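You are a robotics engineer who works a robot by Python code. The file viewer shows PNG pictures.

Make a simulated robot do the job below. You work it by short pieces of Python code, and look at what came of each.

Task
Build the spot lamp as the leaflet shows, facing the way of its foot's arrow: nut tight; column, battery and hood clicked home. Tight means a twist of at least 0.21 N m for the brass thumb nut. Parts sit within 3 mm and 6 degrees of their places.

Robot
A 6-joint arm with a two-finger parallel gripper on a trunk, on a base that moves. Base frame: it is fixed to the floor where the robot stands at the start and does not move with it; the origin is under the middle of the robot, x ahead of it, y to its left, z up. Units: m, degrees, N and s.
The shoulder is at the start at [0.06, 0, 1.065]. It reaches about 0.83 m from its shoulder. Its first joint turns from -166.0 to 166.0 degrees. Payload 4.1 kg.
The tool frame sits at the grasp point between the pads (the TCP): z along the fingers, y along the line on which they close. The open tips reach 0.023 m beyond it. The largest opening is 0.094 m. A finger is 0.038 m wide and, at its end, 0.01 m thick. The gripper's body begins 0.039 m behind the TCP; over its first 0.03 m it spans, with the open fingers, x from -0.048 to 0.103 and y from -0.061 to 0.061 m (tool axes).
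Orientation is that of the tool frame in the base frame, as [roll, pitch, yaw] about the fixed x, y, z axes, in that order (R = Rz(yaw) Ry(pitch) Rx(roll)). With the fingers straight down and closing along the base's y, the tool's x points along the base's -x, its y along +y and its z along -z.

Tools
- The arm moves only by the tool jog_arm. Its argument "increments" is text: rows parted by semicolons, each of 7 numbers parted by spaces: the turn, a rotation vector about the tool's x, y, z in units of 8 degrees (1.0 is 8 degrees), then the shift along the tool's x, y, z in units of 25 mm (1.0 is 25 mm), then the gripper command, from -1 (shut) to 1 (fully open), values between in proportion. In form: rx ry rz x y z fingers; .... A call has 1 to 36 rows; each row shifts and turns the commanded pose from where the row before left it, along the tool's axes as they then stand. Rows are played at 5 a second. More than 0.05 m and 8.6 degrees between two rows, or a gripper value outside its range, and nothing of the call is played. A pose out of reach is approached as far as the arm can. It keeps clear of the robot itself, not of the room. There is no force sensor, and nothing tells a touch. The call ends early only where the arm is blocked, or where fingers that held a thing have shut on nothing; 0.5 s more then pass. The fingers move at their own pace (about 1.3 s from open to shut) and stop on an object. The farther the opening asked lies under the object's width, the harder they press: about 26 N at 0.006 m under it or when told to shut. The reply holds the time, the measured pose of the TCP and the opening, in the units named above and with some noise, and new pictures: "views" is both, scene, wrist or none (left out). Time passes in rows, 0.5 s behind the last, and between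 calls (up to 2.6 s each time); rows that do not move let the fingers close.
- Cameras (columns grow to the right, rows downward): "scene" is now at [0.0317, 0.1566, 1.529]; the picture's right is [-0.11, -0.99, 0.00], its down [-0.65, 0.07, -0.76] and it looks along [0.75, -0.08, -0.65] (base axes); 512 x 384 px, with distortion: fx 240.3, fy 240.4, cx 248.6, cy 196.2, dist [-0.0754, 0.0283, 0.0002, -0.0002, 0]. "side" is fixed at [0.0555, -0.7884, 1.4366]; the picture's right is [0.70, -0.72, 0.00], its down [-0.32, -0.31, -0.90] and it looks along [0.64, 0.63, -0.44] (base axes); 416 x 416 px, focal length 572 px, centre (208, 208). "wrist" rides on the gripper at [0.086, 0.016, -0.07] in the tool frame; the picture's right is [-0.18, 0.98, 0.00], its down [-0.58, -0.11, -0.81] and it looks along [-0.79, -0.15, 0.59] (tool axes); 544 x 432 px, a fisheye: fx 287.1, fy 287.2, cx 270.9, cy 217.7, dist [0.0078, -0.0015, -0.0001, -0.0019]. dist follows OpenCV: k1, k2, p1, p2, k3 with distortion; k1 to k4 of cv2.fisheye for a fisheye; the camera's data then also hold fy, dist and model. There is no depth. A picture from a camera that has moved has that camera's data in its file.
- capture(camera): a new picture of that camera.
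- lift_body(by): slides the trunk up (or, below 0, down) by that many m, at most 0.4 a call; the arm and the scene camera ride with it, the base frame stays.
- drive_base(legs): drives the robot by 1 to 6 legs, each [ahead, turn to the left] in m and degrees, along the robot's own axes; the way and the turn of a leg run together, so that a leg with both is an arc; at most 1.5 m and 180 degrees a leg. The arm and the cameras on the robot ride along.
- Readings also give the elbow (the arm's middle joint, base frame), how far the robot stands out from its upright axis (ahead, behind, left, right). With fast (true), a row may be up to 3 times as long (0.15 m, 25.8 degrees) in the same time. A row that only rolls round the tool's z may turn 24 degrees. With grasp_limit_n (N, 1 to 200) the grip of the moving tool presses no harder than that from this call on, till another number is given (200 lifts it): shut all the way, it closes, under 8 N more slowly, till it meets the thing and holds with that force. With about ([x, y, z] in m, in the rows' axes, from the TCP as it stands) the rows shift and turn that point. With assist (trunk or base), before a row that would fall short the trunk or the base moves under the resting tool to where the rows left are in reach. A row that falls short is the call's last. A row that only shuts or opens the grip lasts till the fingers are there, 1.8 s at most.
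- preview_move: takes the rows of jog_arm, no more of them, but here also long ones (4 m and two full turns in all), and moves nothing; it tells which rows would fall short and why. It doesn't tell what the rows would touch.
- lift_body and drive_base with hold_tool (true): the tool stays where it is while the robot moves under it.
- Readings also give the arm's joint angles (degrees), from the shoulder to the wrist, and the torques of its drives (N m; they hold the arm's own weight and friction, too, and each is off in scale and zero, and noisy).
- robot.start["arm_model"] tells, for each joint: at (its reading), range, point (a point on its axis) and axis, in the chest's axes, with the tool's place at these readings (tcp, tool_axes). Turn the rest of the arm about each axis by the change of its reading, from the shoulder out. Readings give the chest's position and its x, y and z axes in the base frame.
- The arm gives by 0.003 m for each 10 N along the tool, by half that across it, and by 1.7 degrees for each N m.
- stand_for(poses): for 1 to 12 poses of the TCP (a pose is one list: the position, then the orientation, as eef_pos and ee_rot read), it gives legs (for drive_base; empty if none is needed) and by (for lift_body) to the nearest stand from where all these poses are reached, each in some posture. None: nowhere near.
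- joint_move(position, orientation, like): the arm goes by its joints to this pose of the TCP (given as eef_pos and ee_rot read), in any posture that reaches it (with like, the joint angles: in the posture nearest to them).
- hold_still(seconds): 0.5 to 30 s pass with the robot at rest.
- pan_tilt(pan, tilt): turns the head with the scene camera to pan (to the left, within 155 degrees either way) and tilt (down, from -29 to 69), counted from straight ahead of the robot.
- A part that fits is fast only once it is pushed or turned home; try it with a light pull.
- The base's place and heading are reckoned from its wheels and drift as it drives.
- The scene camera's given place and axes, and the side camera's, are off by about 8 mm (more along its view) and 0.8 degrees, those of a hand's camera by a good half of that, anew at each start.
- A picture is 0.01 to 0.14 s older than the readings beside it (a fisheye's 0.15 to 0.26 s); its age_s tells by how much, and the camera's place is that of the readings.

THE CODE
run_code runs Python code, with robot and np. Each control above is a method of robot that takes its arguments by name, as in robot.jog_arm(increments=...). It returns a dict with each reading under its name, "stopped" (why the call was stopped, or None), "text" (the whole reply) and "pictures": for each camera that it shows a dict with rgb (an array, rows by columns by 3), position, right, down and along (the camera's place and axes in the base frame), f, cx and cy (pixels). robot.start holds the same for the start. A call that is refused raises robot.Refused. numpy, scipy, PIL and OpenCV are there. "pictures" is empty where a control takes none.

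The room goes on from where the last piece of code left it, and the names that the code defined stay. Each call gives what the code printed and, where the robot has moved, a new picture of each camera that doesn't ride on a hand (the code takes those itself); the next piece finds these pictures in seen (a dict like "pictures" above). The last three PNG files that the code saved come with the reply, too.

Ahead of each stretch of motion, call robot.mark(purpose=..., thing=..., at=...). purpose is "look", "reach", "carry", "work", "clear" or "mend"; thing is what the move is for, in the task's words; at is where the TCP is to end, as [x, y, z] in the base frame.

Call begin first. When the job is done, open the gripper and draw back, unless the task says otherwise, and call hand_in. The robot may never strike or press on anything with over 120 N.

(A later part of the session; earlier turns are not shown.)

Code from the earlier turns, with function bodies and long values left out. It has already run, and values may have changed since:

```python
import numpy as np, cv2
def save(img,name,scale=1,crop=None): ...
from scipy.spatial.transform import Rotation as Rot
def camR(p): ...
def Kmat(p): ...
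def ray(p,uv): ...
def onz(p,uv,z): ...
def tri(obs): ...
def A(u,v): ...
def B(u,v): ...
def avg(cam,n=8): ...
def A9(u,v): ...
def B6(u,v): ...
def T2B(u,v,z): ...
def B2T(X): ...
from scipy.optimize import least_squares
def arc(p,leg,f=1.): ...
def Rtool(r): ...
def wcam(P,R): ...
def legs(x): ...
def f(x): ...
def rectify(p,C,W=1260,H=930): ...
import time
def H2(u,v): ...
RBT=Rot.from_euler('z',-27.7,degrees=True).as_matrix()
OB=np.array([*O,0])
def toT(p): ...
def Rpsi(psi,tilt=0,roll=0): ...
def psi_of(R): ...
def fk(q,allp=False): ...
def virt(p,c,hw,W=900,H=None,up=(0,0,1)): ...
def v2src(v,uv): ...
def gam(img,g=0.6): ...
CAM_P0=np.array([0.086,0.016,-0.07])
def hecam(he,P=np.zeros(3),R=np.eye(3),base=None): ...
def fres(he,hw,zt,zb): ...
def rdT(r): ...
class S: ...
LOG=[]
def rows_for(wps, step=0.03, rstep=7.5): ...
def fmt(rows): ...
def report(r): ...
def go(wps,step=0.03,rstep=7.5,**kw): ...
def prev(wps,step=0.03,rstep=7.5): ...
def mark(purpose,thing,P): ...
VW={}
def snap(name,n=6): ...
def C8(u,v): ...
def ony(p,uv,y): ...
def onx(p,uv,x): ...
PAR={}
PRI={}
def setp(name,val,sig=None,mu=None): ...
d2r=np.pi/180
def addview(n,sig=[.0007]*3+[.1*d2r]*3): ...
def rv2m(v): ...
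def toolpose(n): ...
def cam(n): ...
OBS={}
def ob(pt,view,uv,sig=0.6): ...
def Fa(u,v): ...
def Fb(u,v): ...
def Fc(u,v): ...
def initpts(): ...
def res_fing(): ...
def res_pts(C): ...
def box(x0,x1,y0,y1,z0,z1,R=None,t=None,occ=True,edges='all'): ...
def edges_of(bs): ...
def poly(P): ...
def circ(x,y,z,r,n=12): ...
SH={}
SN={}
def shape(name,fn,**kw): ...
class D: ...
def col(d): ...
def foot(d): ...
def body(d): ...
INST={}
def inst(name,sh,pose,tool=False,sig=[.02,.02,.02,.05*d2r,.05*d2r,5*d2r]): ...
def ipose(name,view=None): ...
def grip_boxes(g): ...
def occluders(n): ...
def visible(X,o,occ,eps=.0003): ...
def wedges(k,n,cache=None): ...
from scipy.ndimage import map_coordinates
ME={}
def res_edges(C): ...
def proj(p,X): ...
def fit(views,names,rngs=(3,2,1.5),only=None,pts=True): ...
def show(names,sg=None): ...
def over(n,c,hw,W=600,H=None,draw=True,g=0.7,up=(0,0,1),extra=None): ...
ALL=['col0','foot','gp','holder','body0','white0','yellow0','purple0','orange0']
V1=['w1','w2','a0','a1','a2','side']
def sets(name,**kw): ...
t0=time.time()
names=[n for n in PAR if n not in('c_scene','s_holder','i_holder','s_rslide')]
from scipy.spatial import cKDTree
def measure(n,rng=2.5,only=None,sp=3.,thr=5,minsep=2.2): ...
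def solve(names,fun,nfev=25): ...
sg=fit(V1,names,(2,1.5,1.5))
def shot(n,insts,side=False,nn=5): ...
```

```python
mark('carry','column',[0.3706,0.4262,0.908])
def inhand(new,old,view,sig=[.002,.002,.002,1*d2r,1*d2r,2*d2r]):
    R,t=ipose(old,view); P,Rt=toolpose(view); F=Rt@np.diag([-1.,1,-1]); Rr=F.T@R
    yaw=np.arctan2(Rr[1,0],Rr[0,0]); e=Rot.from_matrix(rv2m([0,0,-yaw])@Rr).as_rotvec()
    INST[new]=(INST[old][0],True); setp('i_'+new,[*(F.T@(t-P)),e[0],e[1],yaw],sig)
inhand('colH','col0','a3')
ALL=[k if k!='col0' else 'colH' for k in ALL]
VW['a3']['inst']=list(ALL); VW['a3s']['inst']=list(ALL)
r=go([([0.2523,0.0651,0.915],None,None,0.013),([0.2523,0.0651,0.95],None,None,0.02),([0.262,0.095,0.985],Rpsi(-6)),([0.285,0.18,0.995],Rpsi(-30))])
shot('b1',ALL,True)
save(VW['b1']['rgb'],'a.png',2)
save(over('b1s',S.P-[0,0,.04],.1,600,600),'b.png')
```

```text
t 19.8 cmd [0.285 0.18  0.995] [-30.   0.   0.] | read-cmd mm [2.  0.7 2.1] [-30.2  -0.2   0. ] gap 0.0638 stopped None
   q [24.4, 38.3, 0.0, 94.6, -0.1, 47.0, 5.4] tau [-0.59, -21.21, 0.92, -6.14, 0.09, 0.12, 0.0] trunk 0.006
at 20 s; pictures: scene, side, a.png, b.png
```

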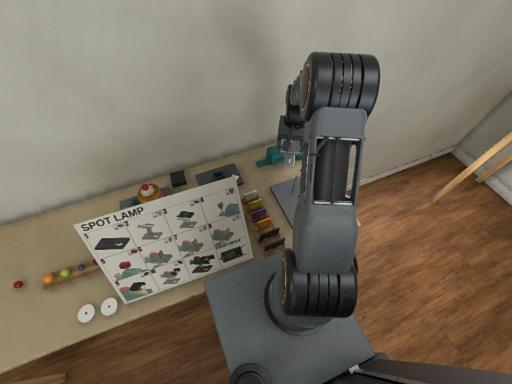

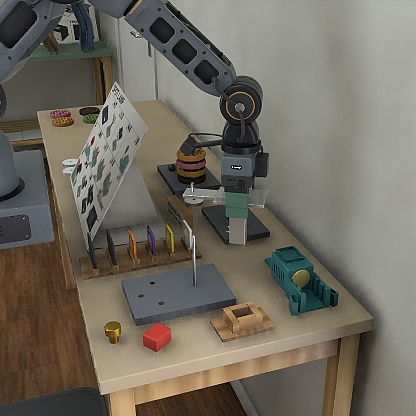

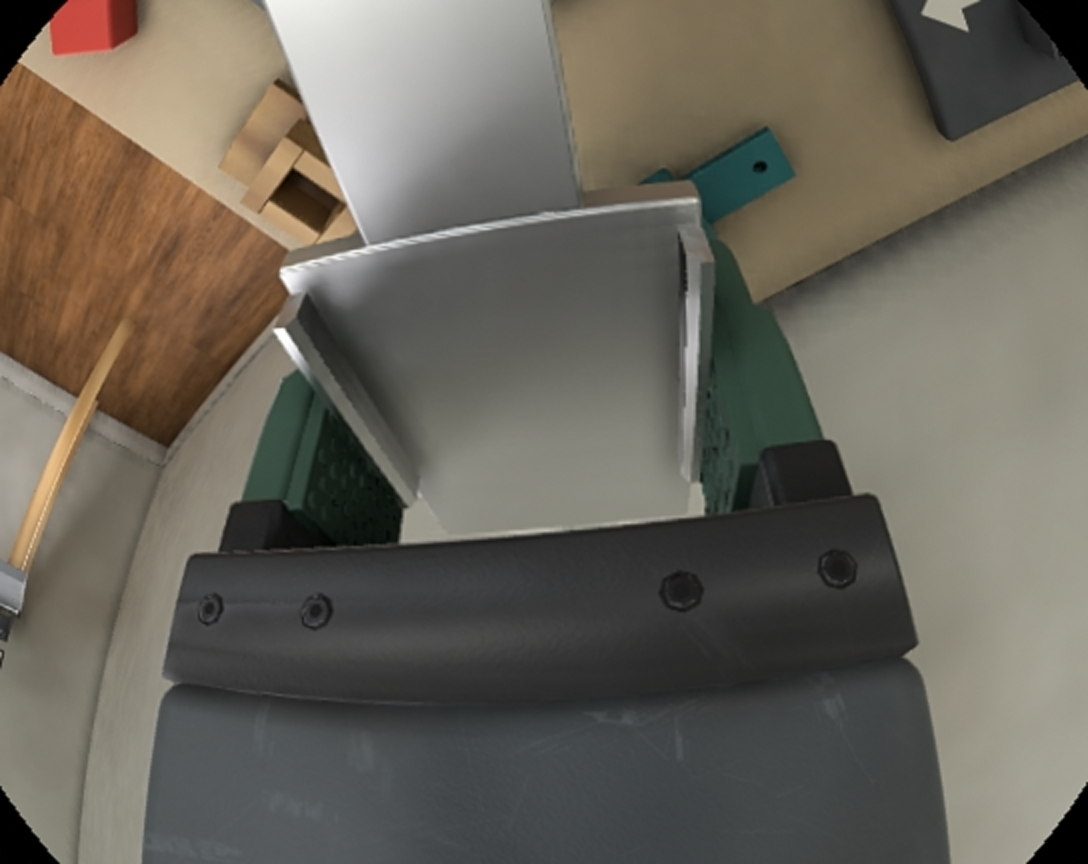

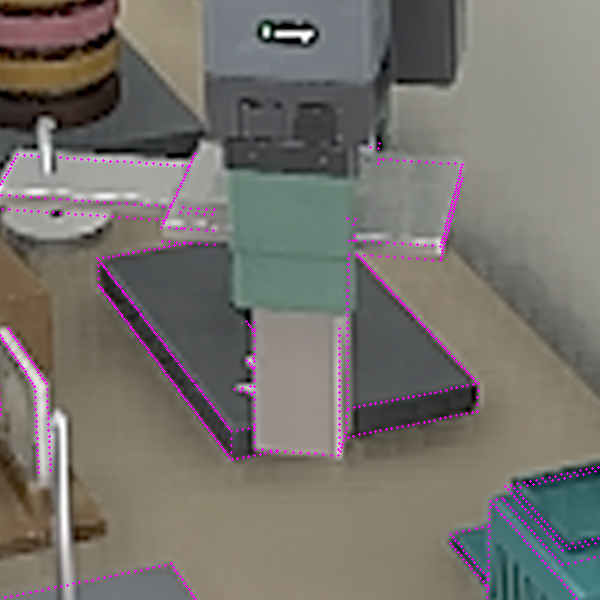

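```python
ALL=[k for k in ALL if k!='holder']
for P,ps in (([.305,.33,.985],-60),([.32,.38,.975],-75),([.335,.41,.96],-85),([.33,.42,.95],-89),([.37,.426,.94],-89.3)):
    c=hecam(PAR['he'],P,Rpsi(ps)); print(P,ps,(proj(c,[[.3706,.4262,.837],[.425,.342,.814],[.317,.341,.814],[.351,.37,.814]])*2).round(0).tolist())
r=go([([0.305,0.32,0.985],Rpsi(-62)),([0.32,0.385,0.97],Rpsi(-76))])
shot('b2',ALL,True)
save(VW['b2']['rgb'],'a.png',2)
```

```text
[0.305, 0.33, 0.985] -60 [[797.0, -34.0], [782.0, 166.0], [568.0, 78.0], [672.0, 48.0]]
[0.32, 0.38, 0.975] -75 [[689.0, 21.0], [750.0, 204.0], [518.0, 181.0], [604.0, 128.0]]
[0.335, 0.41, 0.96] -85 [[632.0, 88.0], [742.0, 243.0], [507.0, 258.0], [579.0, 197.0]]
[0.33, 0.42, 0.95] -89 [[650.0, 117.0], [768.0, 262.0], [533.0, 287.0], [602.0, 224.0]]
[0.37, 0.426, 0.94] -89.3 [[532.0, 161.0], [688.0, 292.0], [451.0, 324.0], [510.0, 263.0]]
t 21.9 cmd [0.32  0.385 0.97 ] [-76.   0.   0.] | read-cmd mm [ 0.1 -2.  -0.4] [-76.    0.1  -0.2] gap 0.0638 stopped None
   q [0.2, 39.7, 0.0, 97.9, 0.2, 42.2, 75.2] tau [-0.82, -21.33, 0.94, -5.86, 0.14, -0.07, 0.06] trunk 0.006
at 22 s; pictures: scene, side, a.png
```

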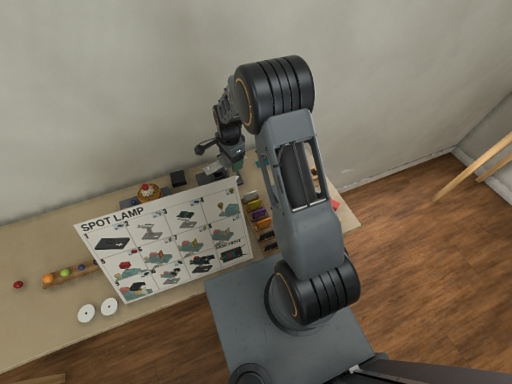

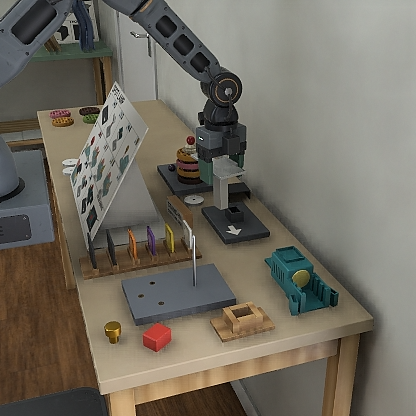

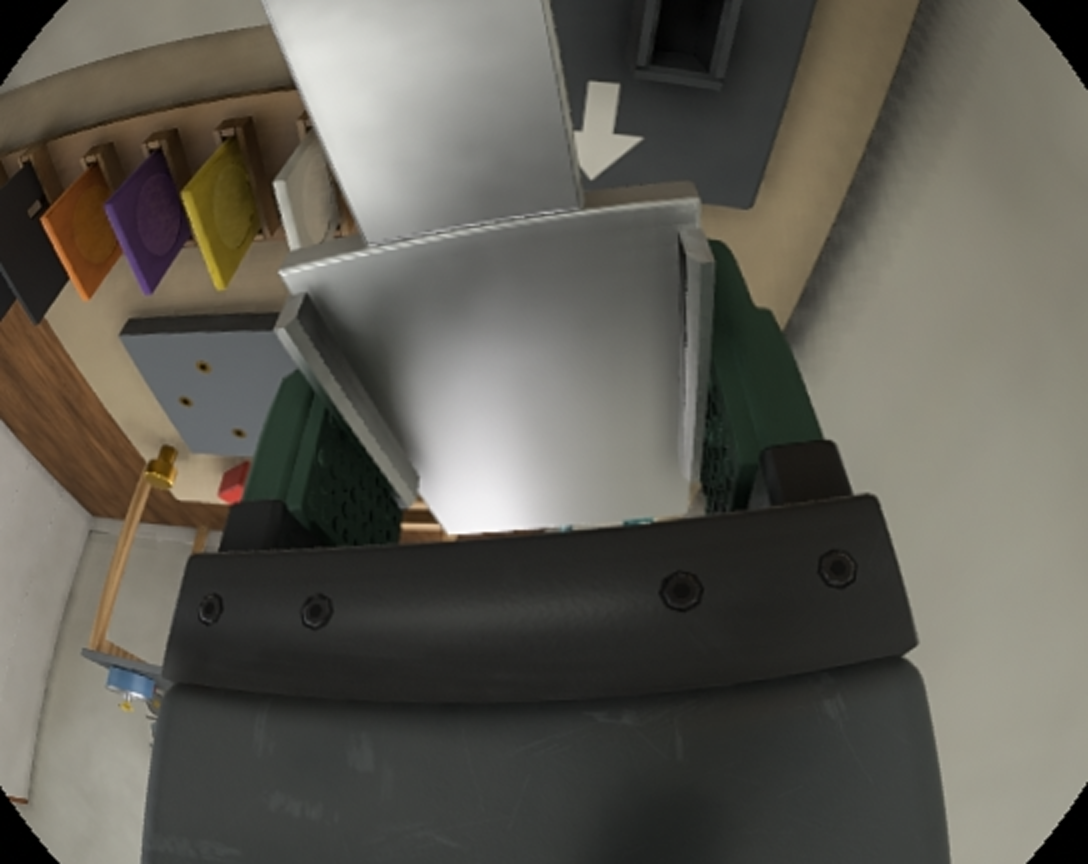

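```python
r=go([([0.338,0.42,0.948],Rpsi(-89.3))],step=0.02)
shot('b3',ALL,True)
ob('h1','b2',H2(203,367)); ob('h3','b2',H2(239,433))
V2=V1+['a3','a3s','b1','b1s','b2','b2s','b3','b3s']
for n in ('b2s','b3s'): VW[n]['inst']=['colH']
for n in ('b1s','a3s'): VW[n]['inst']=['colH','holder']
sets('col',w=(32,.2),ri=(28.8,.5),rh=(7,1),t=(6,1))
names=[n for n in PAR if n not in('c_scene','s_holder','i_holder','s_rslide')]
sg=fit(V2,names,(3,2,1.5))
show([n for n in names if n[:2]!='p_'],sg)
save(np.vstack([np.hstack([over('b3',[.37,.41,.83],.06,600,500,g=.5),over('b3s',[.35,.42,.87],.08,600,500)]),np.hstack([over('b2',[.37,.40,.83],.07,600,500,g=.5),over('b3',S.P+[0,.02,0],.05,600,500)])]),'a.png')
```

```text
t 23.7 cmd [0.338 0.42  0.948] [-89.3   0.    0. ] | read-cmd mm [-0.3 -1.4  0.5] [-89.   -0.2   0. ] gap 0.0638 stopped None
   q [-4.1, 44.9, 0.0, 92.6, -0.1, 42.5, 92.8] tau [-0.71, -21.38, 0.8, -6.36, 0.06, 0.04, 0.0] trunk 0.006
n 3469 rms 0.57
he [-2.7  0.7  2.1] [-0.67  0.03 -0.3 ] +-[0.2 0.2 0.4]
fing [ 18.1  23.  -27.5]
v_w1 [-0.1 -3.7  0.1] [-0.04  0.04 -0.84] +-[0.7 0.8 0.5]
v_w2 [-1.  -2.3  1.2] [-0.03 -0.02 -0.56] +-[0.5 0.7 0.4]
v_a0 [0.6 0.  0.3] [-0.02 -0.08 -0.13] +-[0.4 0.5 0.4]
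v_a1 [-0.9  0.5 -0.4] [ 0.    0.14 -0.14] +-[0.4 0.4 0.4]
c_side [ 0.4 -6.  -7.2] [0.1  0.6  0.23] +-[1.7 1.5 1.6]
v_a2 [-0.4  1.  -0.6] [ 0.   -0.07 -0.1 ] +-[0.4 0.3 0.3]
s_col xr=-40.4 xf=49.4 w=32.0 t=6.3 r0=-34.7 r1=21.0 ri=28.5 rh=6.7 xt=-99.2 tw=16.0 px=14.6 py=9.7 L=95.7 xs=-85.0 sh=16.0
s_foot x0=-84.2 x1=84.6 w=53.9 h=13.3 ox=18.8 oy=14.0 sh=28.7 ix=15.0 iy=8.6 a0=30.4 a1=53.0 a2=76.1 ay=-20.4 aw=6.5 ah=19.7
s_gp L=193.3 w=65.5 h=15.6
s_slide w=24.8 t=2.4 h=52.0
s_body hx=37.3 hw=26.7 hh=52.2 xt=-93.3 tw=16.2 tt=4.1 xs=-78.4 sr=3.5 xf=97.6 wo=30.2 wi=26.0 ft=4.0 wh=38.5 bx=-13.8 bl=21.8 bw=22.3 bh=6.1 bt=2.5 dl=12.1 dw=5.3 dh=28.5 da=14.2 dx=87.9 dy=38.7
i_col0 [252.   65.6 900.3] [-0.03 -0.01  3.21] +-[0.4 0.4 0.6]
i_foot [370.  427.2 812.6] [ -0.01  -0.02 -89.42] +-[0.5 0.5 0.7]
i_gp [261.7 189.7 813.5] [0.   0.01 0.46] +-[0.4 0.4 0.6]
i_body0 [392.2 162.5 796.9] [  0.     0.03 -89.04] +-[0.5 0.4 0.7]
i_white0 [234.3 349.9 858.1] [ 0.    0.   90.72] +-[0.4 0.4 0.6]
i_yellow0 [193.9 349.4 858.4] [ 0.   -0.   90.78] +-[0.4 0.4 0.6]
i_purple0 [153.5 348.6 858.4] [ 0.   -0.   90.67] +-[0.4 0.5 0.6]
i_orange0 [113.2 348.1 858.6] [-0.    0.   90.89] +-[0.4 0.5 0.6]
v_a3 [ 0.9 -0.2 -1.2] [ 0.11 -0.03  0.08] +-[0.4 0.4 0.4]
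i_colH [-0.5  0.3 -0.3] [ 0.78 -0.16  0.08] +-[0.3 0.1 0.5]
v_b1 [-0.  -0.3  0.9] [-0.28  0.01  0.2 ] +-[0.4 0.4 0.3]
v_b2 [-0.2 -1.1 -0.1] [ 0.07 -0.01  0.1 ] +-[0.4 0.4 0.3]
v_b3 [ 0.   0.2 -0.1] [ 0.08 -0.11  0.01] +-[0.5 0.5 0.4]
at 24 s; pictures: scene, side, a.png
```

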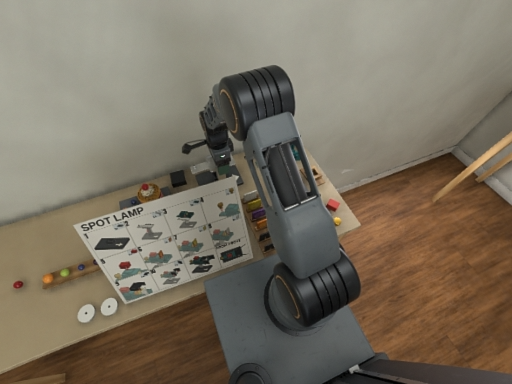

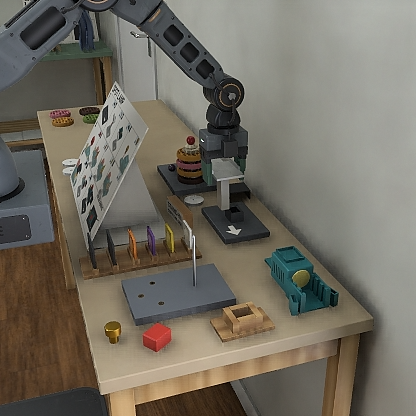

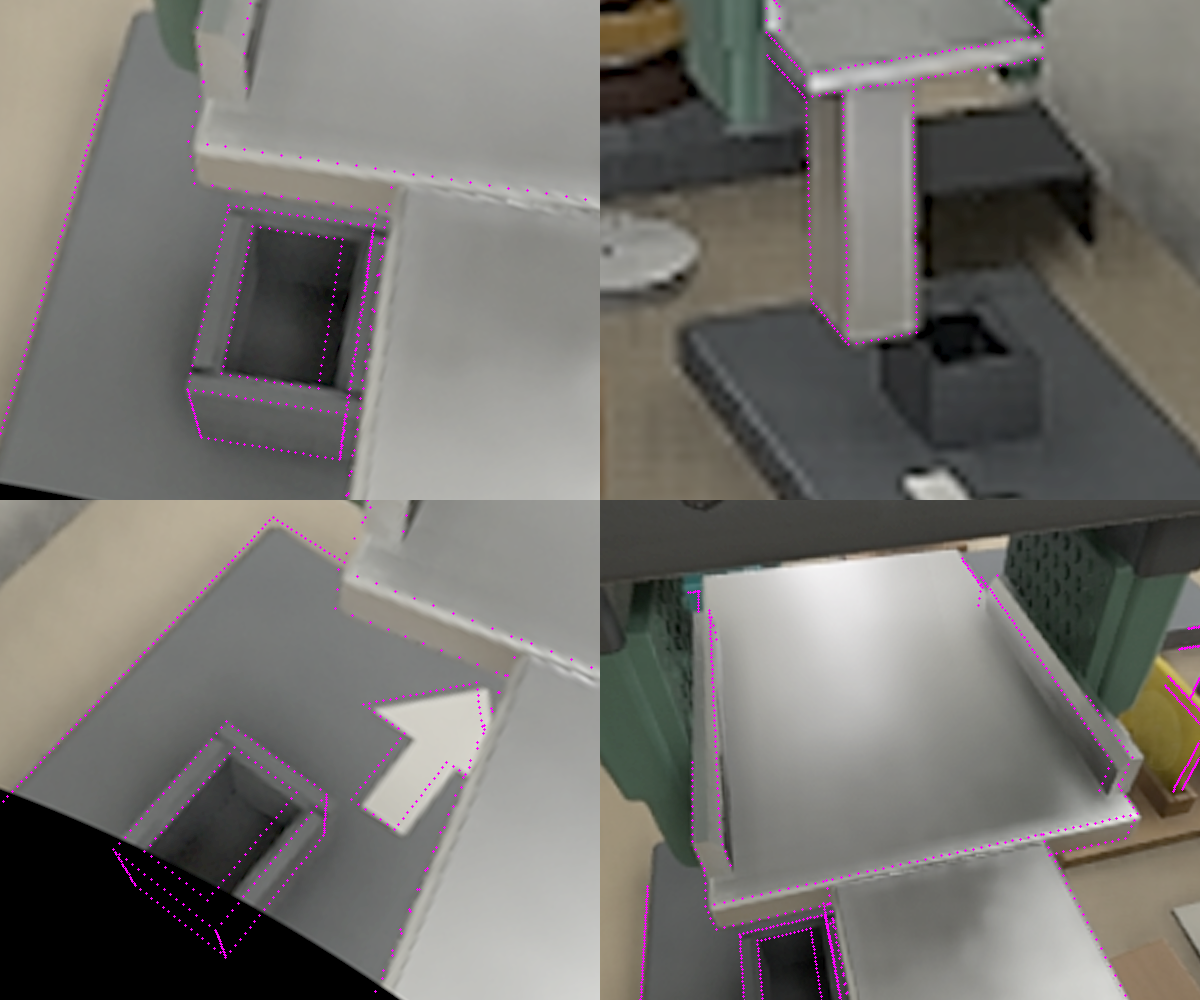

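```python
def foot(d): return [box(d.x0,d.x1,-d.w,d.w,-d.h,0),box(-d.ox,d.ox,-d.oy,d.oy,0,d.sh,occ=False,edges='top'),box(-d.ox,d.ox,-d.oy,d.oy,0,d.sh-.003,edges=[4,5,6,7,8,9,10,11]),box(-d.ix,d.ix,-d.iy,d.iy,0,d.sh-.003,occ=False,edges='top'),
   poly([(d.a0,d.ay-d.aw,0),(d.a1,d.ay-d.aw,0),(d.a1,d.ay-d.ah,0),(d.a2,d.ay,0),(d.a1,d.ay+d.ah,0),(d.a1,d.ay+d.aw,0),(d.a0,d.ay+d.aw,0)])]
SH['foot']=foot
sets('foot',ox=19.6,oy=14.6,ix=15.4,iy=10.4,sh=27)
PAR['v_b2'][0]+=.0017; PAR['v_b3'][0]+=.0017
for n in ('a0','a1','a2','a3','b1','b2','b3'): PRI['v_'+n][1][:]=[.001]*3+[.12*d2r]*3
sg=fit(V2,names,(3,2,1.5))
show([n for n in names if n[:2] in('v_','he','c_') or n in('s_foot','i_foot','i_colH','s_col')],sg)
save(np.hstack([over('b3',[.37,.41,.83],.06,600,500,g=.5),over('b2',[.37,.40,.83],.07,600,500,g=.5)]),'a.png')
```

```text
n 3684 rms 0.58
he [-2.2  0.4  2.3] [-0.71 -0.16 -0.48] +-[0.2 0.2 0.4]
v_w1 [-1.1 -4.9 -0.2] [-0.11 -0.01 -0.88] +-[0.8 0.9 0.5]
v_w2 [-1.8 -3.3  0.9] [-0.03 -0.01 -0.62] +-[0.6 0.7 0.4]
v_a0 [ 0.1 -0.3 -0.3] [ 0.01 -0.04 -0.22] +-[0.6 0.6 0.5]
v_a1 [-0.9  0.1 -1.3] [ 0.11  0.15 -0.18] +-[0.5 0.5 0.4]
c_side [-0.6 -4.  -8.3] [0.15 0.58 0.17] +-[1.9 1.8 1.6]
v_a2 [-0.6  1.4 -0.9] [ 0.05 -0.11 -0.15] +-[0.5 0.5 0.4]
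s_col xr=-40.1 xf=49.2 w=32.0 t=6.2 r0=-35.2 r1=20.7 ri=28.2 rh=7.1 xt=-98.7 tw=15.9 px=14.3 py=9.8 L=95.2 xs=-85.0 sh=16.0
s_foot x0=-83.7 x1=84.8 w=54.2 h=13.4 ox=19.3 oy=15.5 sh=26.9 ix=14.9 iy=10.5 a0=31.2 a1=53.5 a2=77.0 ay=-21.5 aw=6.3 ah=19.7
i_foot [369.3 427.5 814.2] [ -0.05  -0.03 -89.35] +-[0.6 0.6 0.8]
v_a3 [ 0.7  0.3 -0.7] [ 0.07 -0.04 -0.01] +-[0.5 0.5 0.5]
i_colH [-1.3 -0.1 -0.5] [ 0.68  0.21 -0.13] +-[0.3 0.1 0.5]
v_b1 [-0.4 -0.3  1.5] [-0.21  0.05  0.2 ] +-[0.5 0.5 0.4]
v_b2 [ 0.8 -1.6  0.2] [-0.12  0.09  0.61] +-[0.6 0.6 0.4]
v_b3 [0.4 0.5 0.2] [ 0.1  -0.13 -0.14] +-[0.6 0.6 0.4]
at 24 s; pictures: a.png
```

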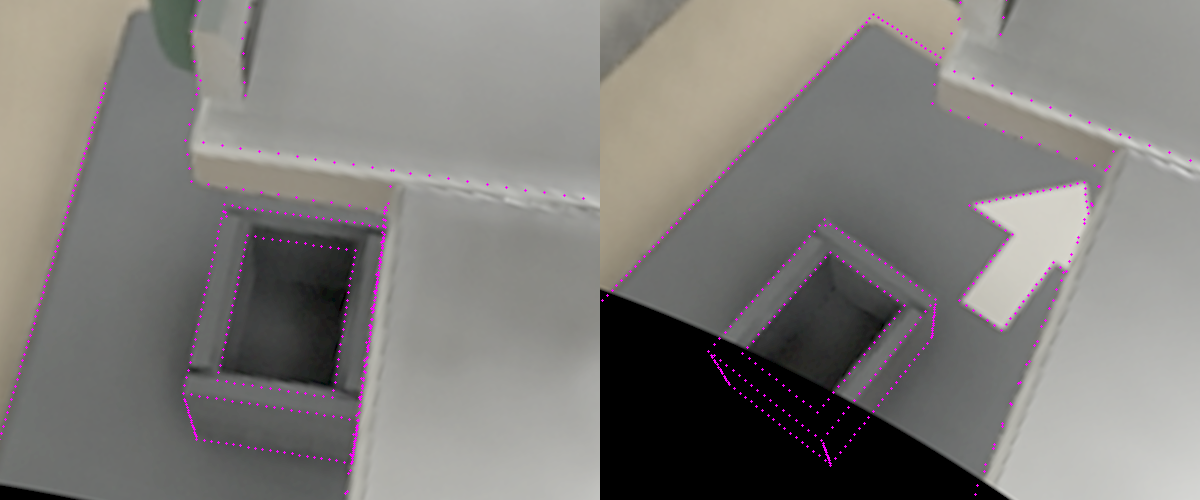

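```python
setp('intr',[0,0,0,0],[.002,.002,.002,.004])
def addintr(q):
    k=PAR['intr']; q.update(f=287.1+k[0]*1000,fy=287.2+k[0]*1000,cx=270.9+k[1]*1000,cy=217.7+k[2]*1000,dist=np.array([0.0078+k[3],-0.0015,-0.0001,-0.0019])); return q
_cam=cam; _hecam=hecam
def cam(n): q=_cam(n); return q if 'fixed' in q else addintr(q)
def hecam(*a,**k): return addintr(_hecam(*a,**k))
names=[n for n in PAR if n not in('c_scene','s_holder','i_holder','s_rslide')]
sg=fit(V2,names,(4,3,2,1.5))
show([n for n in names if n[:2] in('v_','he','c_','in','fi') or n in('s_foot','i_foot','i_colH','s_col')],sg)
for n in V2:
    e=res_edges({n:cam(n)}); print(n,len(e),np.sqrt(np.mean(e**2)).round(2),end='; ')
def rawover(n,sc=2,g=.7):
    cm=cam(n); img=np.ascontiguousarray(gam(cv2.resize(VW[n]['rgb'],None,fx=sc,fy=sc,interpolation=cv2.INTER_CUBIC),g)); occ=occluders(n)
    for k in VW[n]['inst']:
        for e in wedges(k,n):
            m=max(2,int(np.linalg.norm(np.diff(proj(cm,e),axis=0))*sc/7)); X=e[0]+np.linspace(0,1,m)[:,None]*(e[1]-e[0]); X=X[visible(X,cm['position'],occ)]
            if len(X):
                for u in (proj(cm,X)+.5)*sc-.5: cv2.circle(img,(int(round(u[0])),int(round(u[1]))),1,(255,0,255),-1)
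    return img
save(rawover('b3',3)[:820,:1400],'a.png')
```

```text
n 3711 rms 0.56
he [-2.   0.5  2.4] [-0.8   0.1  -0.54] +-[0.3 0.2 0.5]
fing [ 18.3  23.  -27.3]
v_w1 [-0.8 -5.2 -0.4] [-0.04  0.   -1.05] +-[0.8 0.9 0.6]
v_w2 [-2.1 -3.1  0.7] [-0.04 -0.04 -0.76] +-[0.6 0.8 0.4]
v_a0 [-0.3 -0.3 -0.2] [ 0.02 -0.02 -0.25] +-[0.6 0.6 0.5]
v_a1 [-0.8  0.1 -1.7] [ 0.15  0.14 -0.12] +-[0.5 0.5 0.4]
c_side [-2.7 -2.5 -8.8] [0.17 0.55 0.04] +-[1.9 1.9 1.7]
v_a2 [-0.8  1.4 -0.1] [ 0.03  0.01 -0.18] +-[0.5 0.5 0.4]
s_col xr=-39.7 xf=49.6 w=32.2 t=5.2 r0=-35.0 r1=20.3 ri=28.4 rh=7.1 xt=-98.1 tw=15.9 px=14.2 py=9.9 L=95.5 xs=-85.0 sh=16.0
s_foot x0=-83.1 x1=84.9 w=54.0 h=13.5 ox=20.4 oy=15.4 sh=26.9 ix=15.3 iy=10.4 a0=31.7 a1=53.9 a2=77.2 ay=-21.4 aw=6.3 ah=19.7
i_foot [369.1 426.9 815.4] [ -0.05  -0.02 -89.46] +-[0.7 0.6 0.8]
v_a3 [ 1.   0.4 -0.3] [ 0.04 -0.03  0.07] +-[0.5 0.5 0.5]
i_colH [-2.1 -0.3 -0.5] [ 1.89  0.23 -0.19] +-[0.3 0.1 0.5]
v_b1 [-0.2 -0.3  1.6] [-0.23  0.1   0.19] +-[0.5 0.6 0.4]
v_b2 [ 0.4 -2.6  0.3] [-0.14 -0.05  0.41] +-[0.6 0.6 0.4]
v_b3 [ 0.7  1.3 -0.1] [ 0.08 -0.01  0.  ] +-[0.6 0.6 0.4]
intr [ 0.5  0.5 -1.6 -1.5]
w1 295 0.61; w2 400 0.53; a0 352 0.49; a1 442 0.59; a2 289 0.78; side 387 0.61; a3 223 0.77; a3s 71 0.74; b1 183 0.75; b1s 66 0.73; b2 380 0.69; b2s 57 0.6; b3 264 0.59; b3s 61 0.76;
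at 24 s; pictures: a.png
```

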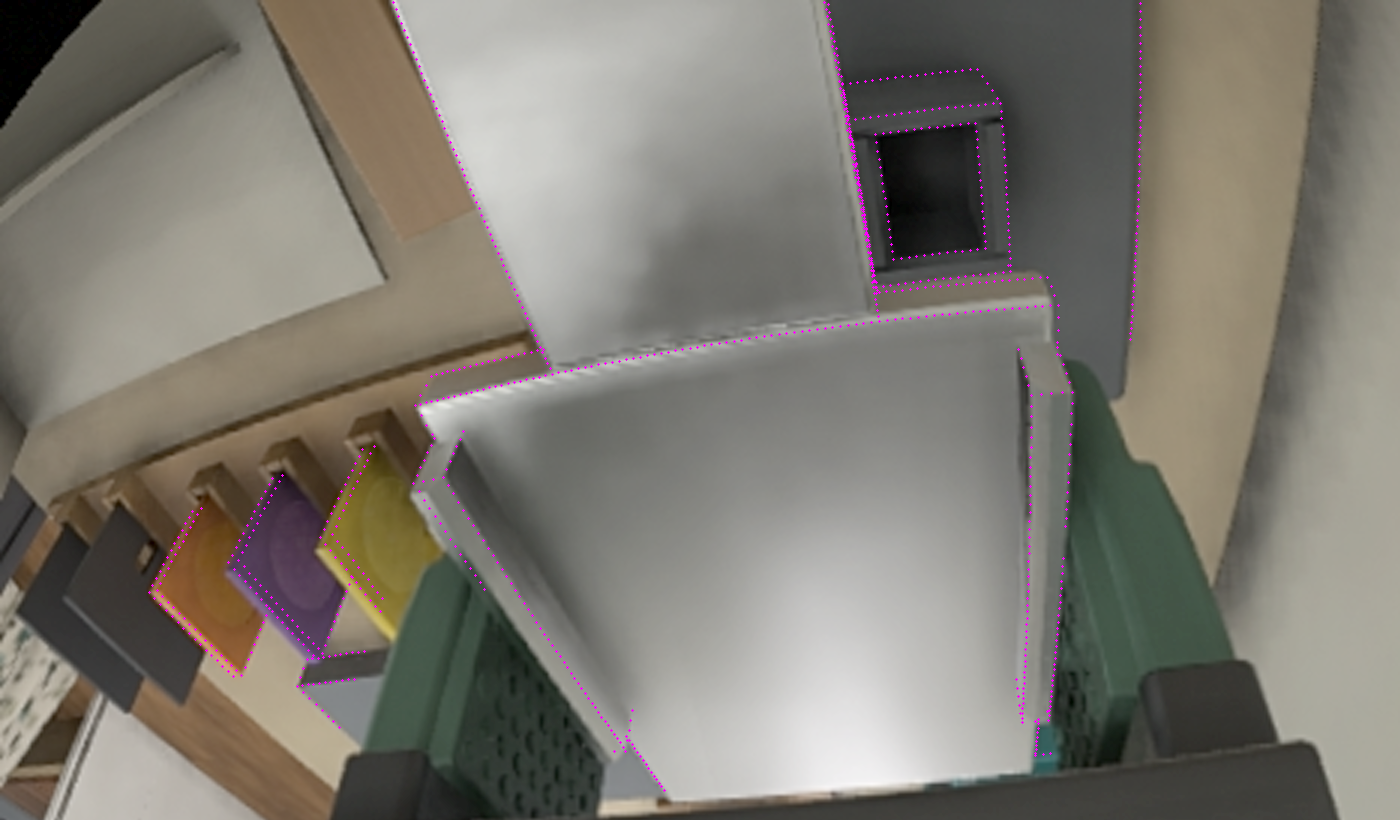

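```python
PRI['intr'][1][:]=[.0003,.0003,.0003,.0005]; PAR['intr'][:]=0
PRI['i_colH'][0][1]=0; PRI['i_colH'][0][3]=0; PRI['i_colH'][1][3]=.05*d2r; PAR['i_colH'][3]=0; PRI['i_colH'][1][1]=.0002
r=go([([0.3685,0.4252,0.944],Rpsi(-89.35))],step=0.016)
shot('b4',ALL,True); VW['b4s']['inst']=['colH','foot']
save(np.hstack([over('b4s',[.369,.427,.86],.055,600,600,g=.5),over('b4s',[.369,.427,.86],.055,600,600,g=.5,draw=False)]),'a.png')
save(rawover('b4',3)[:720,100:1300],'b.png')
```

```text
t 24.4 cmd [0.3685 0.4252 0.944 ] [-89.35   0.     0.  ] | read-cmd mm [ 1.3 -1.2  0.2] [-89.6  -0.1  -0. ] gap 0.0638 stopped None
   q [-4.4, 50.1, 0.0, 83.4, -0.2, 46.5, 93.7] tau [-0.53, -23.46, 0.64, -6.21, 0.1, 0.02, 0.04] trunk 0.006
at 24 s; pictures: scene, side, a.png, b.png
```

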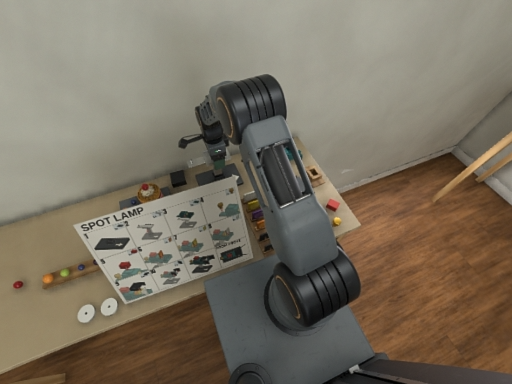

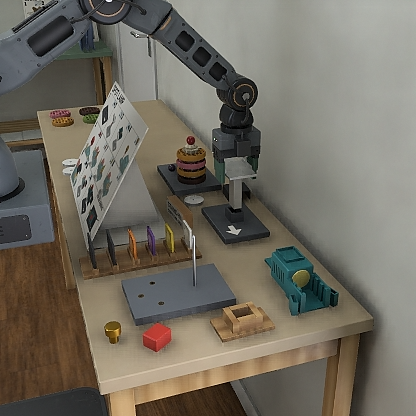

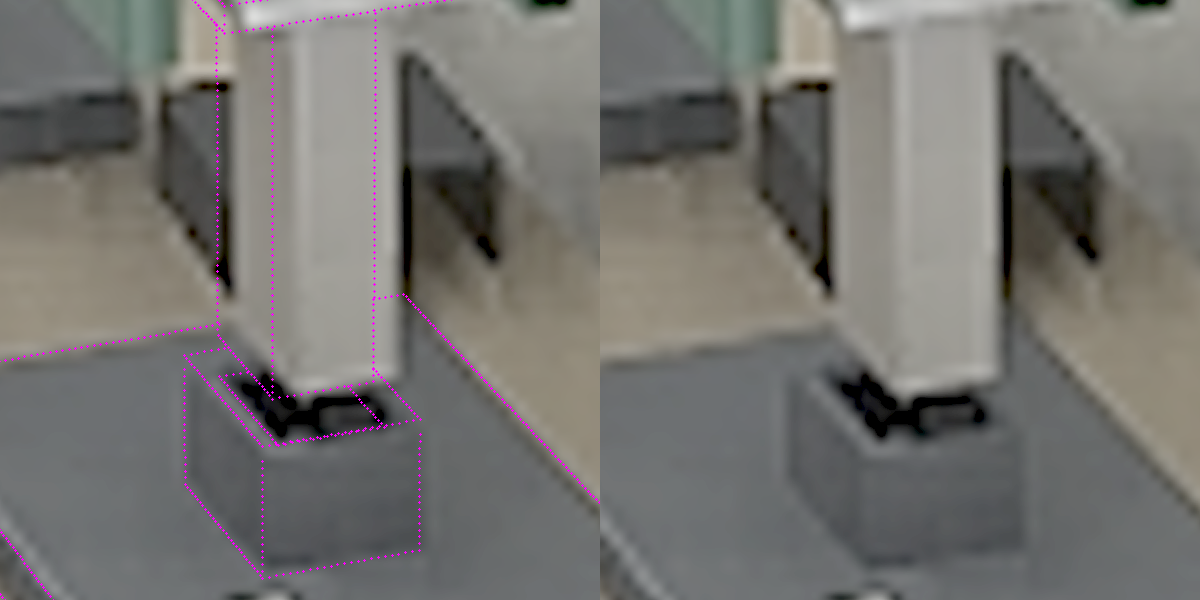

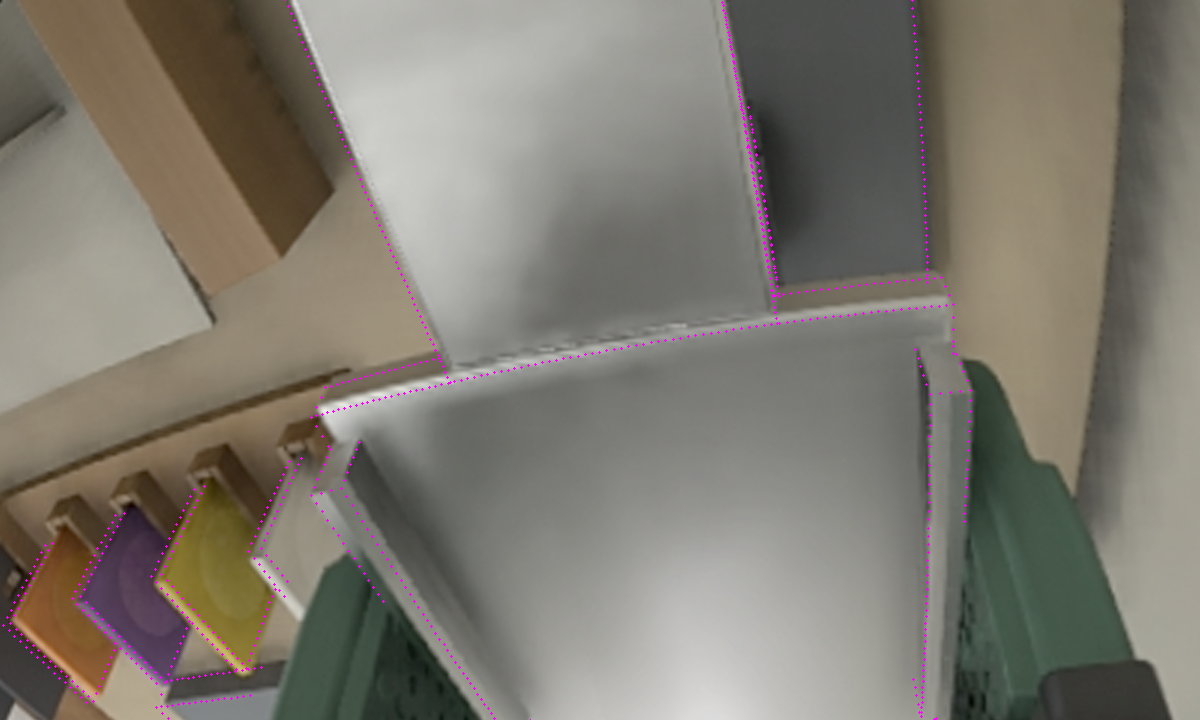

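```python
old=VW['b4']; olds=VW['b4s']
shot('b4',ALL,True); VW['b4s']['inst']=['colH','foot']
print(old['position'],VW['b4']['position'],np.abs(old['rgb'].astype(float)-VW['b4']['rgb']).mean())
f=lambda p,sl:cv2.cvtColor(p['rgb'][sl],cv2.COLOR_RGB2GRAY).astype(np.float32)
print(cv2.phaseCorrelate(f(old,np.s_[130:230,30:130]),f(VW['b4'],np.s_[130:230,30:130])),cv2.phaseCorrelate(f(olds,np.s_[90:200,210:265]),f(VW['b4s'],np.s_[90:200,210:265])))
save(np.hstack([over('b4s',[.369,.427,.88],.07,600,600,g=.5),over('b3s',[.339,.427,.88],.07,600,600,g=.5)]),'a.png')
for n in ('a0','a1','a2','a3','b1','b2','b3','b4'):
    p=VW[n]; r=p['r']; P,R=fk(r['joint angles']); CH=Rot.from_euler('z',-28.05,degrees=True).as_matrix(); Pf=RBT.T@(CH@P+[.4055,.2449,1.1548]-OB)
    print(n,'cam',((p['position']-p['Pc']-p['Rc']@CAM_P0)*1000).round(1),'eef',((rdT(r)[0]-p['Pc'])*1000).round(1),'fk',((Pf-p['Pc'])*1000).round(1),r['chest position'])
```

```text
[0.3851 0.5121 1.0146] [0.3851 0.5121 1.0146] 1.3234641657588961
((0.0024172574646783573, 0.0068436644899847465), 1.0025776198387146) ((0.00125187697580742, 0.0038567198086241206), 1.000343951450454)
a0 cam [-0.5  1.   0.1] eef [0. 0. 0.] fk [2.1 0.6 0.3] [0.4056, 0.2447, 1.1551]
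a1 cam [-1.4  2.6 -0.2] eef [-0.1  1.  -1. ] fk [ 1.3  1.7 -0.7] [0.4055, 0.245, 1.1551]
a2 cam [-2.2  2.8 -0.6] eef [-0.7  1.2  0.5] fk [0.9 3.  0.4] [0.4055, 0.2449, 1.1551]
a3 cam [-0.6  1.9  0.1] eef [ 1.1  1.1 -0.4] fk [1.8 2.  0.3] [0.4056, 0.2446, 1.1551]
b1 cam [0.1 2.3 1.6] eef [2.  0.7 2.1] fk [2.6 1.1 2.6] [0.4057, 0.2445, 1.1551]
b2 cam [-1.5 -1.5  0.3] eef [ 0.1 -2.  -0.4] fk [ 1.2 -1.2  0.5] [0.4055, 0.2445, 1.1551]
b3 cam [-1.1 -0.3  0.3] eef [-0.3 -1.4  0.5] fk [0.7 0.5 1.5] [0.4058, 0.2445, 1.1551]
b4 cam [1.6 0.7 0.6] eef [ 1.3 -1.2  0.2] fk [ 1.6 -0.1  0.7] [0.406, 0.2446, 1.1551]
at 24 s; pictures: a.png
```

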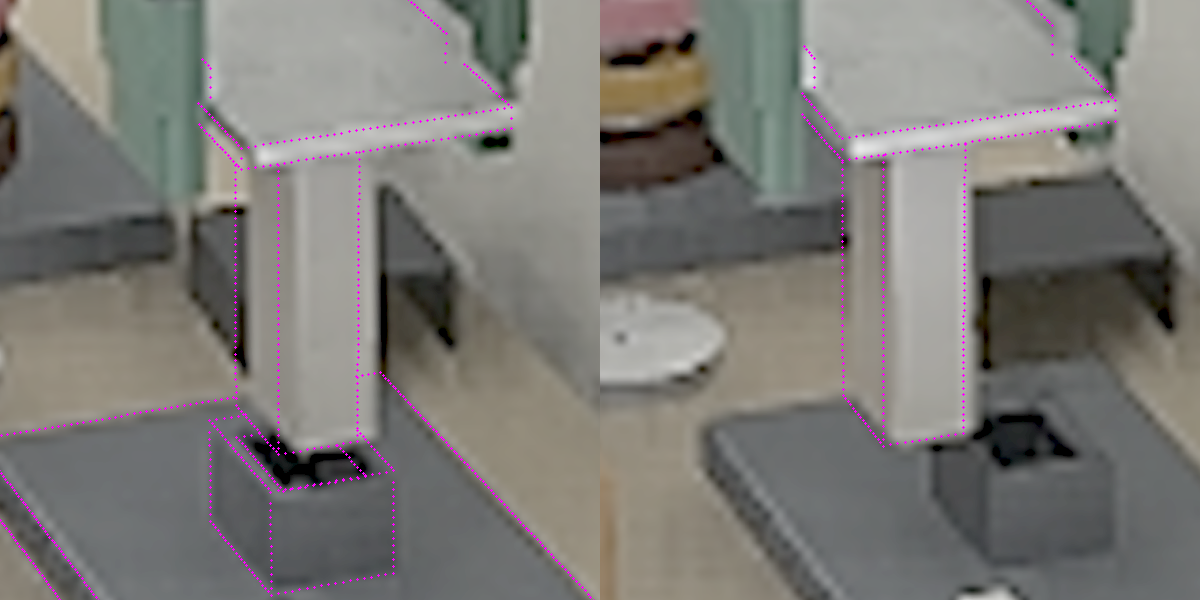

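```python
def hold(s=0.5):
    r=robot.hold_still(seconds=s); S.r=r; LOG.append((S.P.copy(),S.R.copy(),r)); report(r); return r
hold()
shot('b4',ALL,True); VW['b4s']['inst']=['colH','foot']
print(old['position'],VW['b4']['position'],VW['b4']['age_s'],old['age_s'])
print(cv2.phaseCorrelate(f(old,np.s_[130:230,30:130]),f(VW['b4'],np.s_[130:230,30:130]),cv2.createHanningWindow((100,100),cv2.CV_32F)))
save(np.hstack([over('b4s',[.369,.427,.88],.07,600,600,g=.5),over('b4',[.39,.427,.83],.07,600,600,g=.5)]),'a.png')
save(np.clip(128+3*(old['rgb'].astype(float)-VW['b4']['rgb']),0,255).astype(np.uint8),'b.png')
```

```text
t 24.9 cmd [0.3685 0.4252 0.944 ] [-89.35   0.     0.  ] | read-cmd mm [ 0.8 -1.4  0.5] [-89.5  -0.1  -0.1] gap 0.0638 stopped None
   q [-4.4, 50.0, 0.0, 83.5, -0.2, 46.4, 93.7] tau [-0.6, -22.93, 0.9, -6.65, 0.07, -0.02, 0.04] trunk 0.006
[0.3851 0.5121 1.0146] [0.3846 0.512  1.0149] 0.21 0.201
((-2.8386780053808707, 1.4767618794119315), 1.0052539461135863)
at 25 s; pictures: scene, side, a.png, b.png
```

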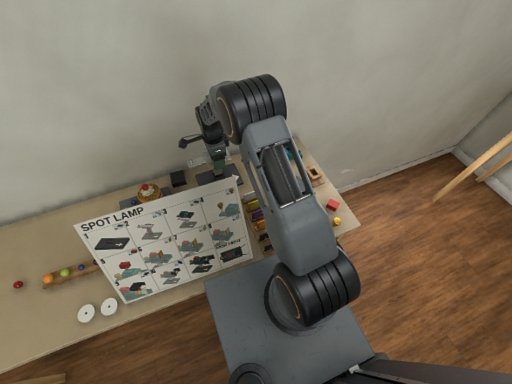

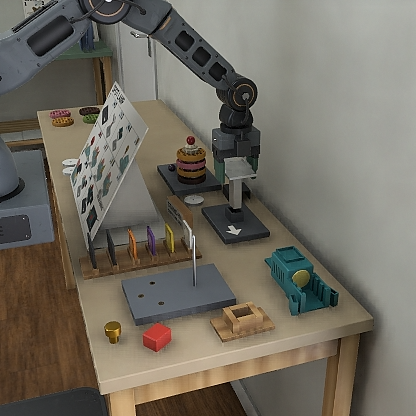

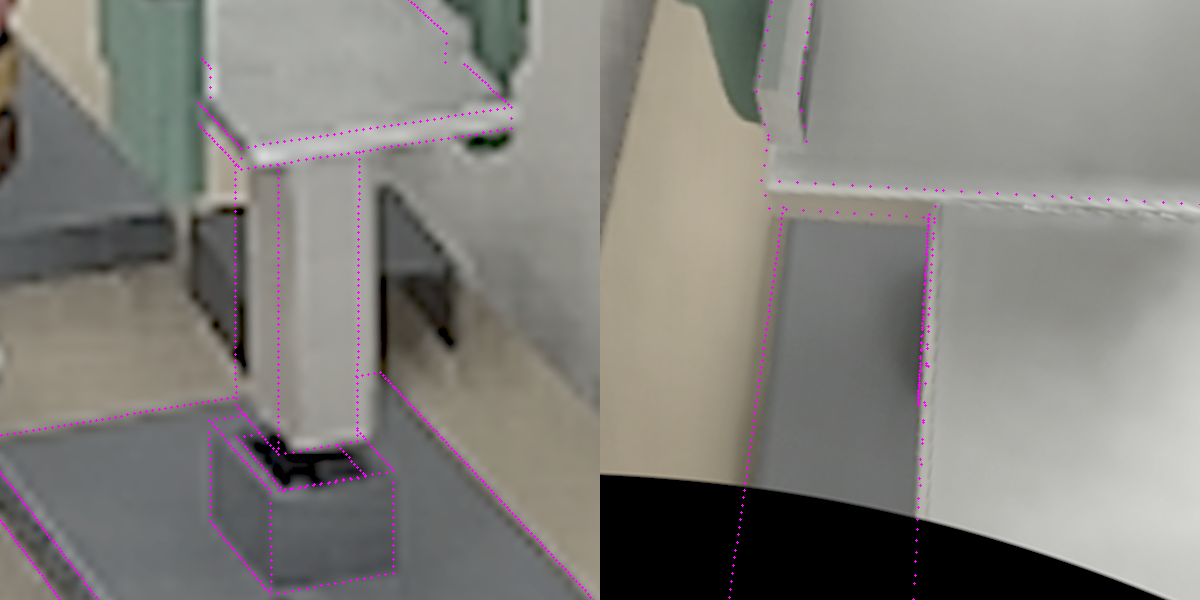

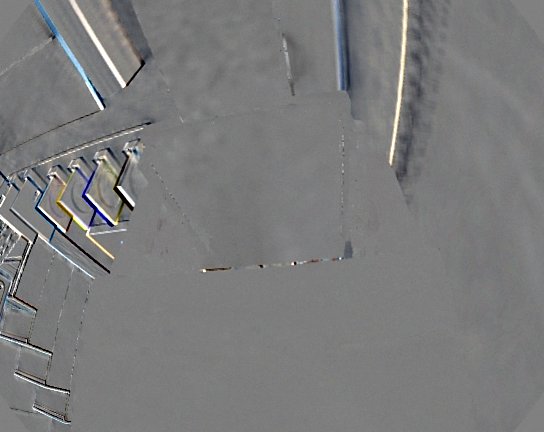

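```python
def addview(n,key=None,sig=[.0005]*3+[.08*d2r]*3,lag=np.zeros(6)):
    p=VW[n]; P,R=rdT(p['r']); d=np.r_[P-p['Pc'],.6*Rot.from_matrix(R@p['Rc'].T).as_rotvec()]+lag
    setp('v_'+(key or n),d,sig)
LAG={'a1':(-3,1.2,3.7,0),'a2':(-1.6,.4,3.5,0),'b1':(-1.2,-4.2,-.5,1.2),'b2':(-1,-4.3,1,.9),'b3':(-1.2,-2.3,1.5,.9)}
keep={k:v.copy() for k,v in PAR.items()}
for n,l in LAG.items():
    addview(n,sig=[.0025]*3+[.15*d2r]*2+[(.6 if l[3] else .1)*d2r],lag=np.r_[np.array(l[:3])/1000,0,0,l[3]*d2r]*.7); PAR['v_'+n]=keep['v_'+n]
    if n+'s' in VW: addview(n,n+'s',[.0008]*3+[.1*d2r]*3); VW[n+'s']['at']=n+'s'
for n in ('a0','a3','b4'): addview(n)
PAR['v_b4'][0]+=.0012
V3=V2+['b4','b4s']
names=[n for n in PAR if n not in('c_scene','s_holder','i_holder','s_rslide')]
sg=fit(V3,names,(4,3,2,2,1.5,1.5))
show([n for n in names if n[:2] in('v_','he','c_','in','fi') or n in('s_foot','i_foot','i_colH','s_col','i_col0')],sg)
def relpos(a,pa,b,pb,n):
    Ra,ta=ipose(a,n);Rb,tb=ipose(b,n); d=(Ra@np.array(pa)+ta)-(Rb@np.array(pb)+tb); print('offset mm',(d*1000).round(1),'rot',Rot.from_matrix(Ra@Rb.T).as_rotvec(degrees=True).round(2)); return d
relpos('colH',[0,0,-D('col').L],'foot',[0,0,D('foot').sh],'b4')
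save(np.vstack([np.hstack([over('b4s',[.369,.427,.88],.07,600,600,g=.5),over('b4',[.39,.427,.83],.07,600,600,g=.5)]),np.hstack([over('b3',[.37,.41,.83],.06,600,500,g=.5),over('b2',[.37,.40,.83],.07,600,500,g=.5)])]),'a.png')
```

```text
n 4274 rms 0.54
he [-1.7  0.8  2.1] [-0.59 -0.19 -0.38] +-[0.3 0.2 0.5]
fing [ 18.4  23.  -27.9]
v_w1 [-0.8 -6.8 -0.7] [-0.1   0.11 -0.73] +-[0.6 0.8 0.5]
v_w2 [-1.4 -4.3 -0.2] [-0.02  0.04 -0.43] +-[0.5 0.7 0.4]
v_a0 [ 0.5 -0.2 -0.5] [ 0.04 -0.   -0.08] +-[0.4 0.4 0.4]
v_a1 [-0.5  0.2 -1.7] [0.21 0.14 0.04] +-[0.4 0.4 0.4]
c_side [ 1.8  0.9 -9.8] [0.15 0.63 0.23] +-[1.6 1.5 1.5]
v_a2 [-1.6  1.7  0.8] [ 0.01 -0.08 -0.08] +-[0.4 0.4 0.3]
s_col xr=-39.6 xf=49.1 w=31.9 t=6.3 r0=-35.7 r1=19.2 ri=28.3 rh=8.5 xt=-98.3 tw=15.8 px=14.4 py=9.7 L=94.8 xs=-85.0 sh=16.0
s_foot x0=-82.3 x1=84.8 w=53.7 h=13.5 ox=20.4 oy=15.3 sh=26.7 ix=15.2 iy=10.4 a0=31.5 a1=53.7 a2=77.0 ay=-21.3 aw=6.3 ah=19.5
i_col0 [250.   66.2 902.9] [-0.05 -0.02  3.22] +-[0.5 0.4 0.6]
i_foot [366.8 425.4 816.7] [ -0.05  -0.03 -89.25] +-[0.4 0.5 0.6]
v_a3 [0.6 0.6 0.6] [0.1  0.07 0.1 ] +-[0.4 0.4 0.3]
i_colH [-2.1 -0.2 -0.3] [ 0.12  0.12 -0.34] +-[0.3 0.1 0.5]
v_b1 [-0.6 -1.9  1. ] [-0.07 -0.11  0.65] +-[0.7 0.8 0.8]
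v_b2 [-1.4 -5.   0.9] [ 0.02 -0.1   0.85] +-[0.4 0.5 0.4]
v_b3 [-1.3 -0.9  0.1] [ 0.08 -0.    0.39] +-[0.5 0.6 0.4]
intr [ 0.3  0.2 -0.2 -0.4]
v_b4 [ 1.2 -0.9  0.6] [-0.09 -0.13 -0.02] +-[0.4 0.4 0.3]
v_b1s [0.5 1.1 1.6] [-0.1  -0.14 -0.09] +-[0.4 0.7 0.4]
v_b2s [ 0.1 -1.9 -0. ] [ 0.06 -0.15 -0.01] +-[0.4 0.7 0.4]
v_b3s [ 0.  -1.2  1.1] [-0.13 -0.03  0.19] +-[0.4 0.7 0.5]
offset mm [3.1 1.  6.1] rot [ 0.07 -0.3  -0.45]
at 25 s; pictures: a.png
```

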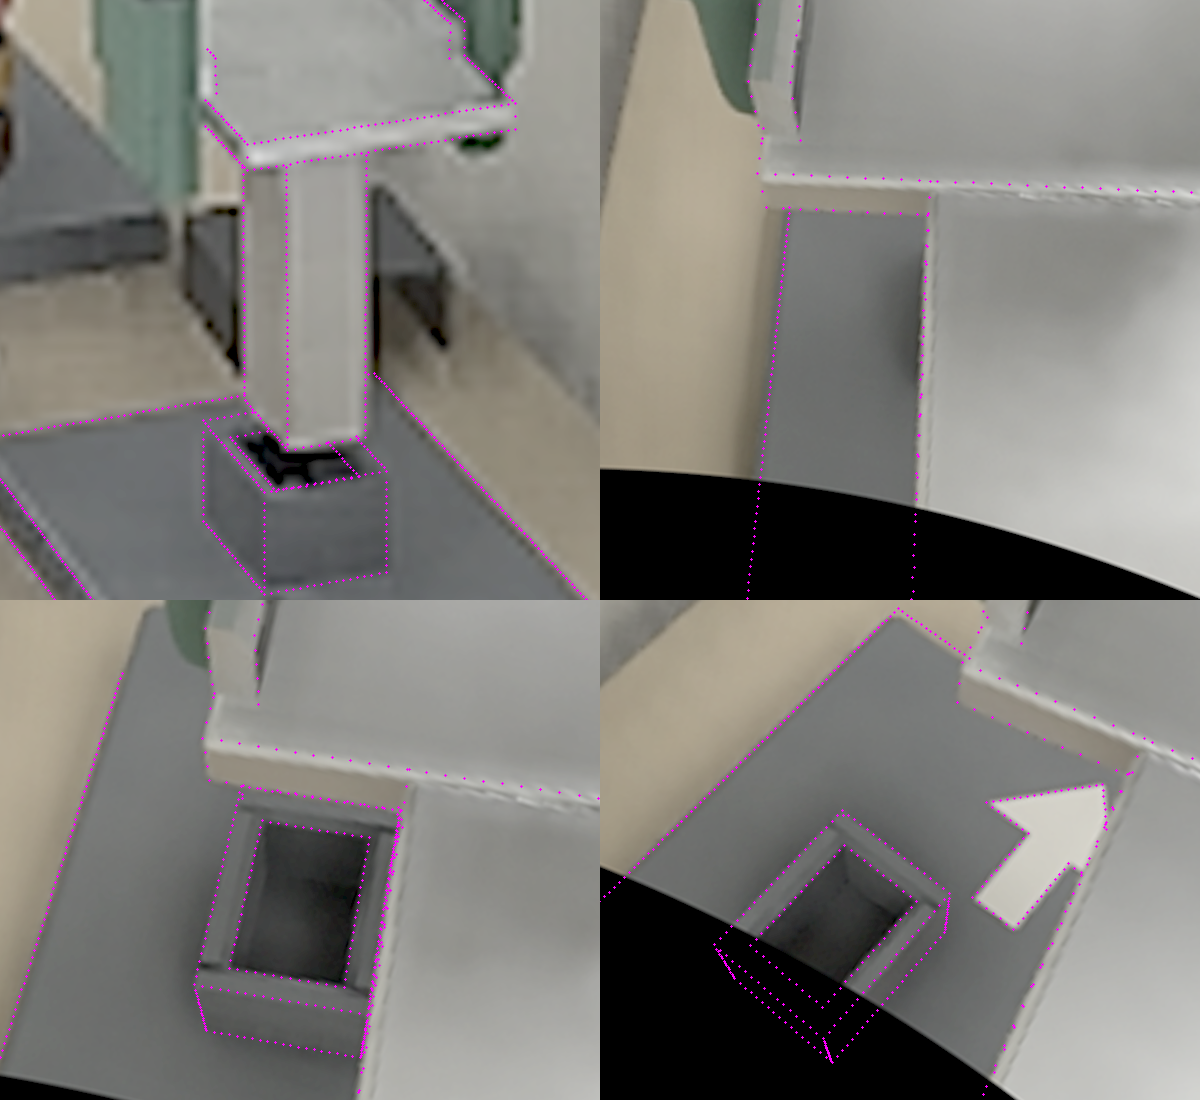

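```python
Z=(None,None)
r=go([([0.3658,0.4244,0.942],Rpsi(-89.05)),([0.3658,0.4244,0.93],None,None,0.004),([0.3658,0.4244,0.918],None,None,0.006),Z])
```

```text
t 26.4 cmd [0.3658 0.4244 0.918 ] [-89.05   0.     0.  ] | read-cmd mm [ 1.1 -0.6  1.8] [-89.1  -0.   -0.3] gap 0.0638 stopped None
   q [-4.3, 52.5, 0.0, 83.9, 0.0, 43.3, 93.0] tau [-0.28, -22.98, 1.17, -5.67, -0.14, 0.29, 0.08] trunk 0.006
at 26 s; pictures: scene, side
```

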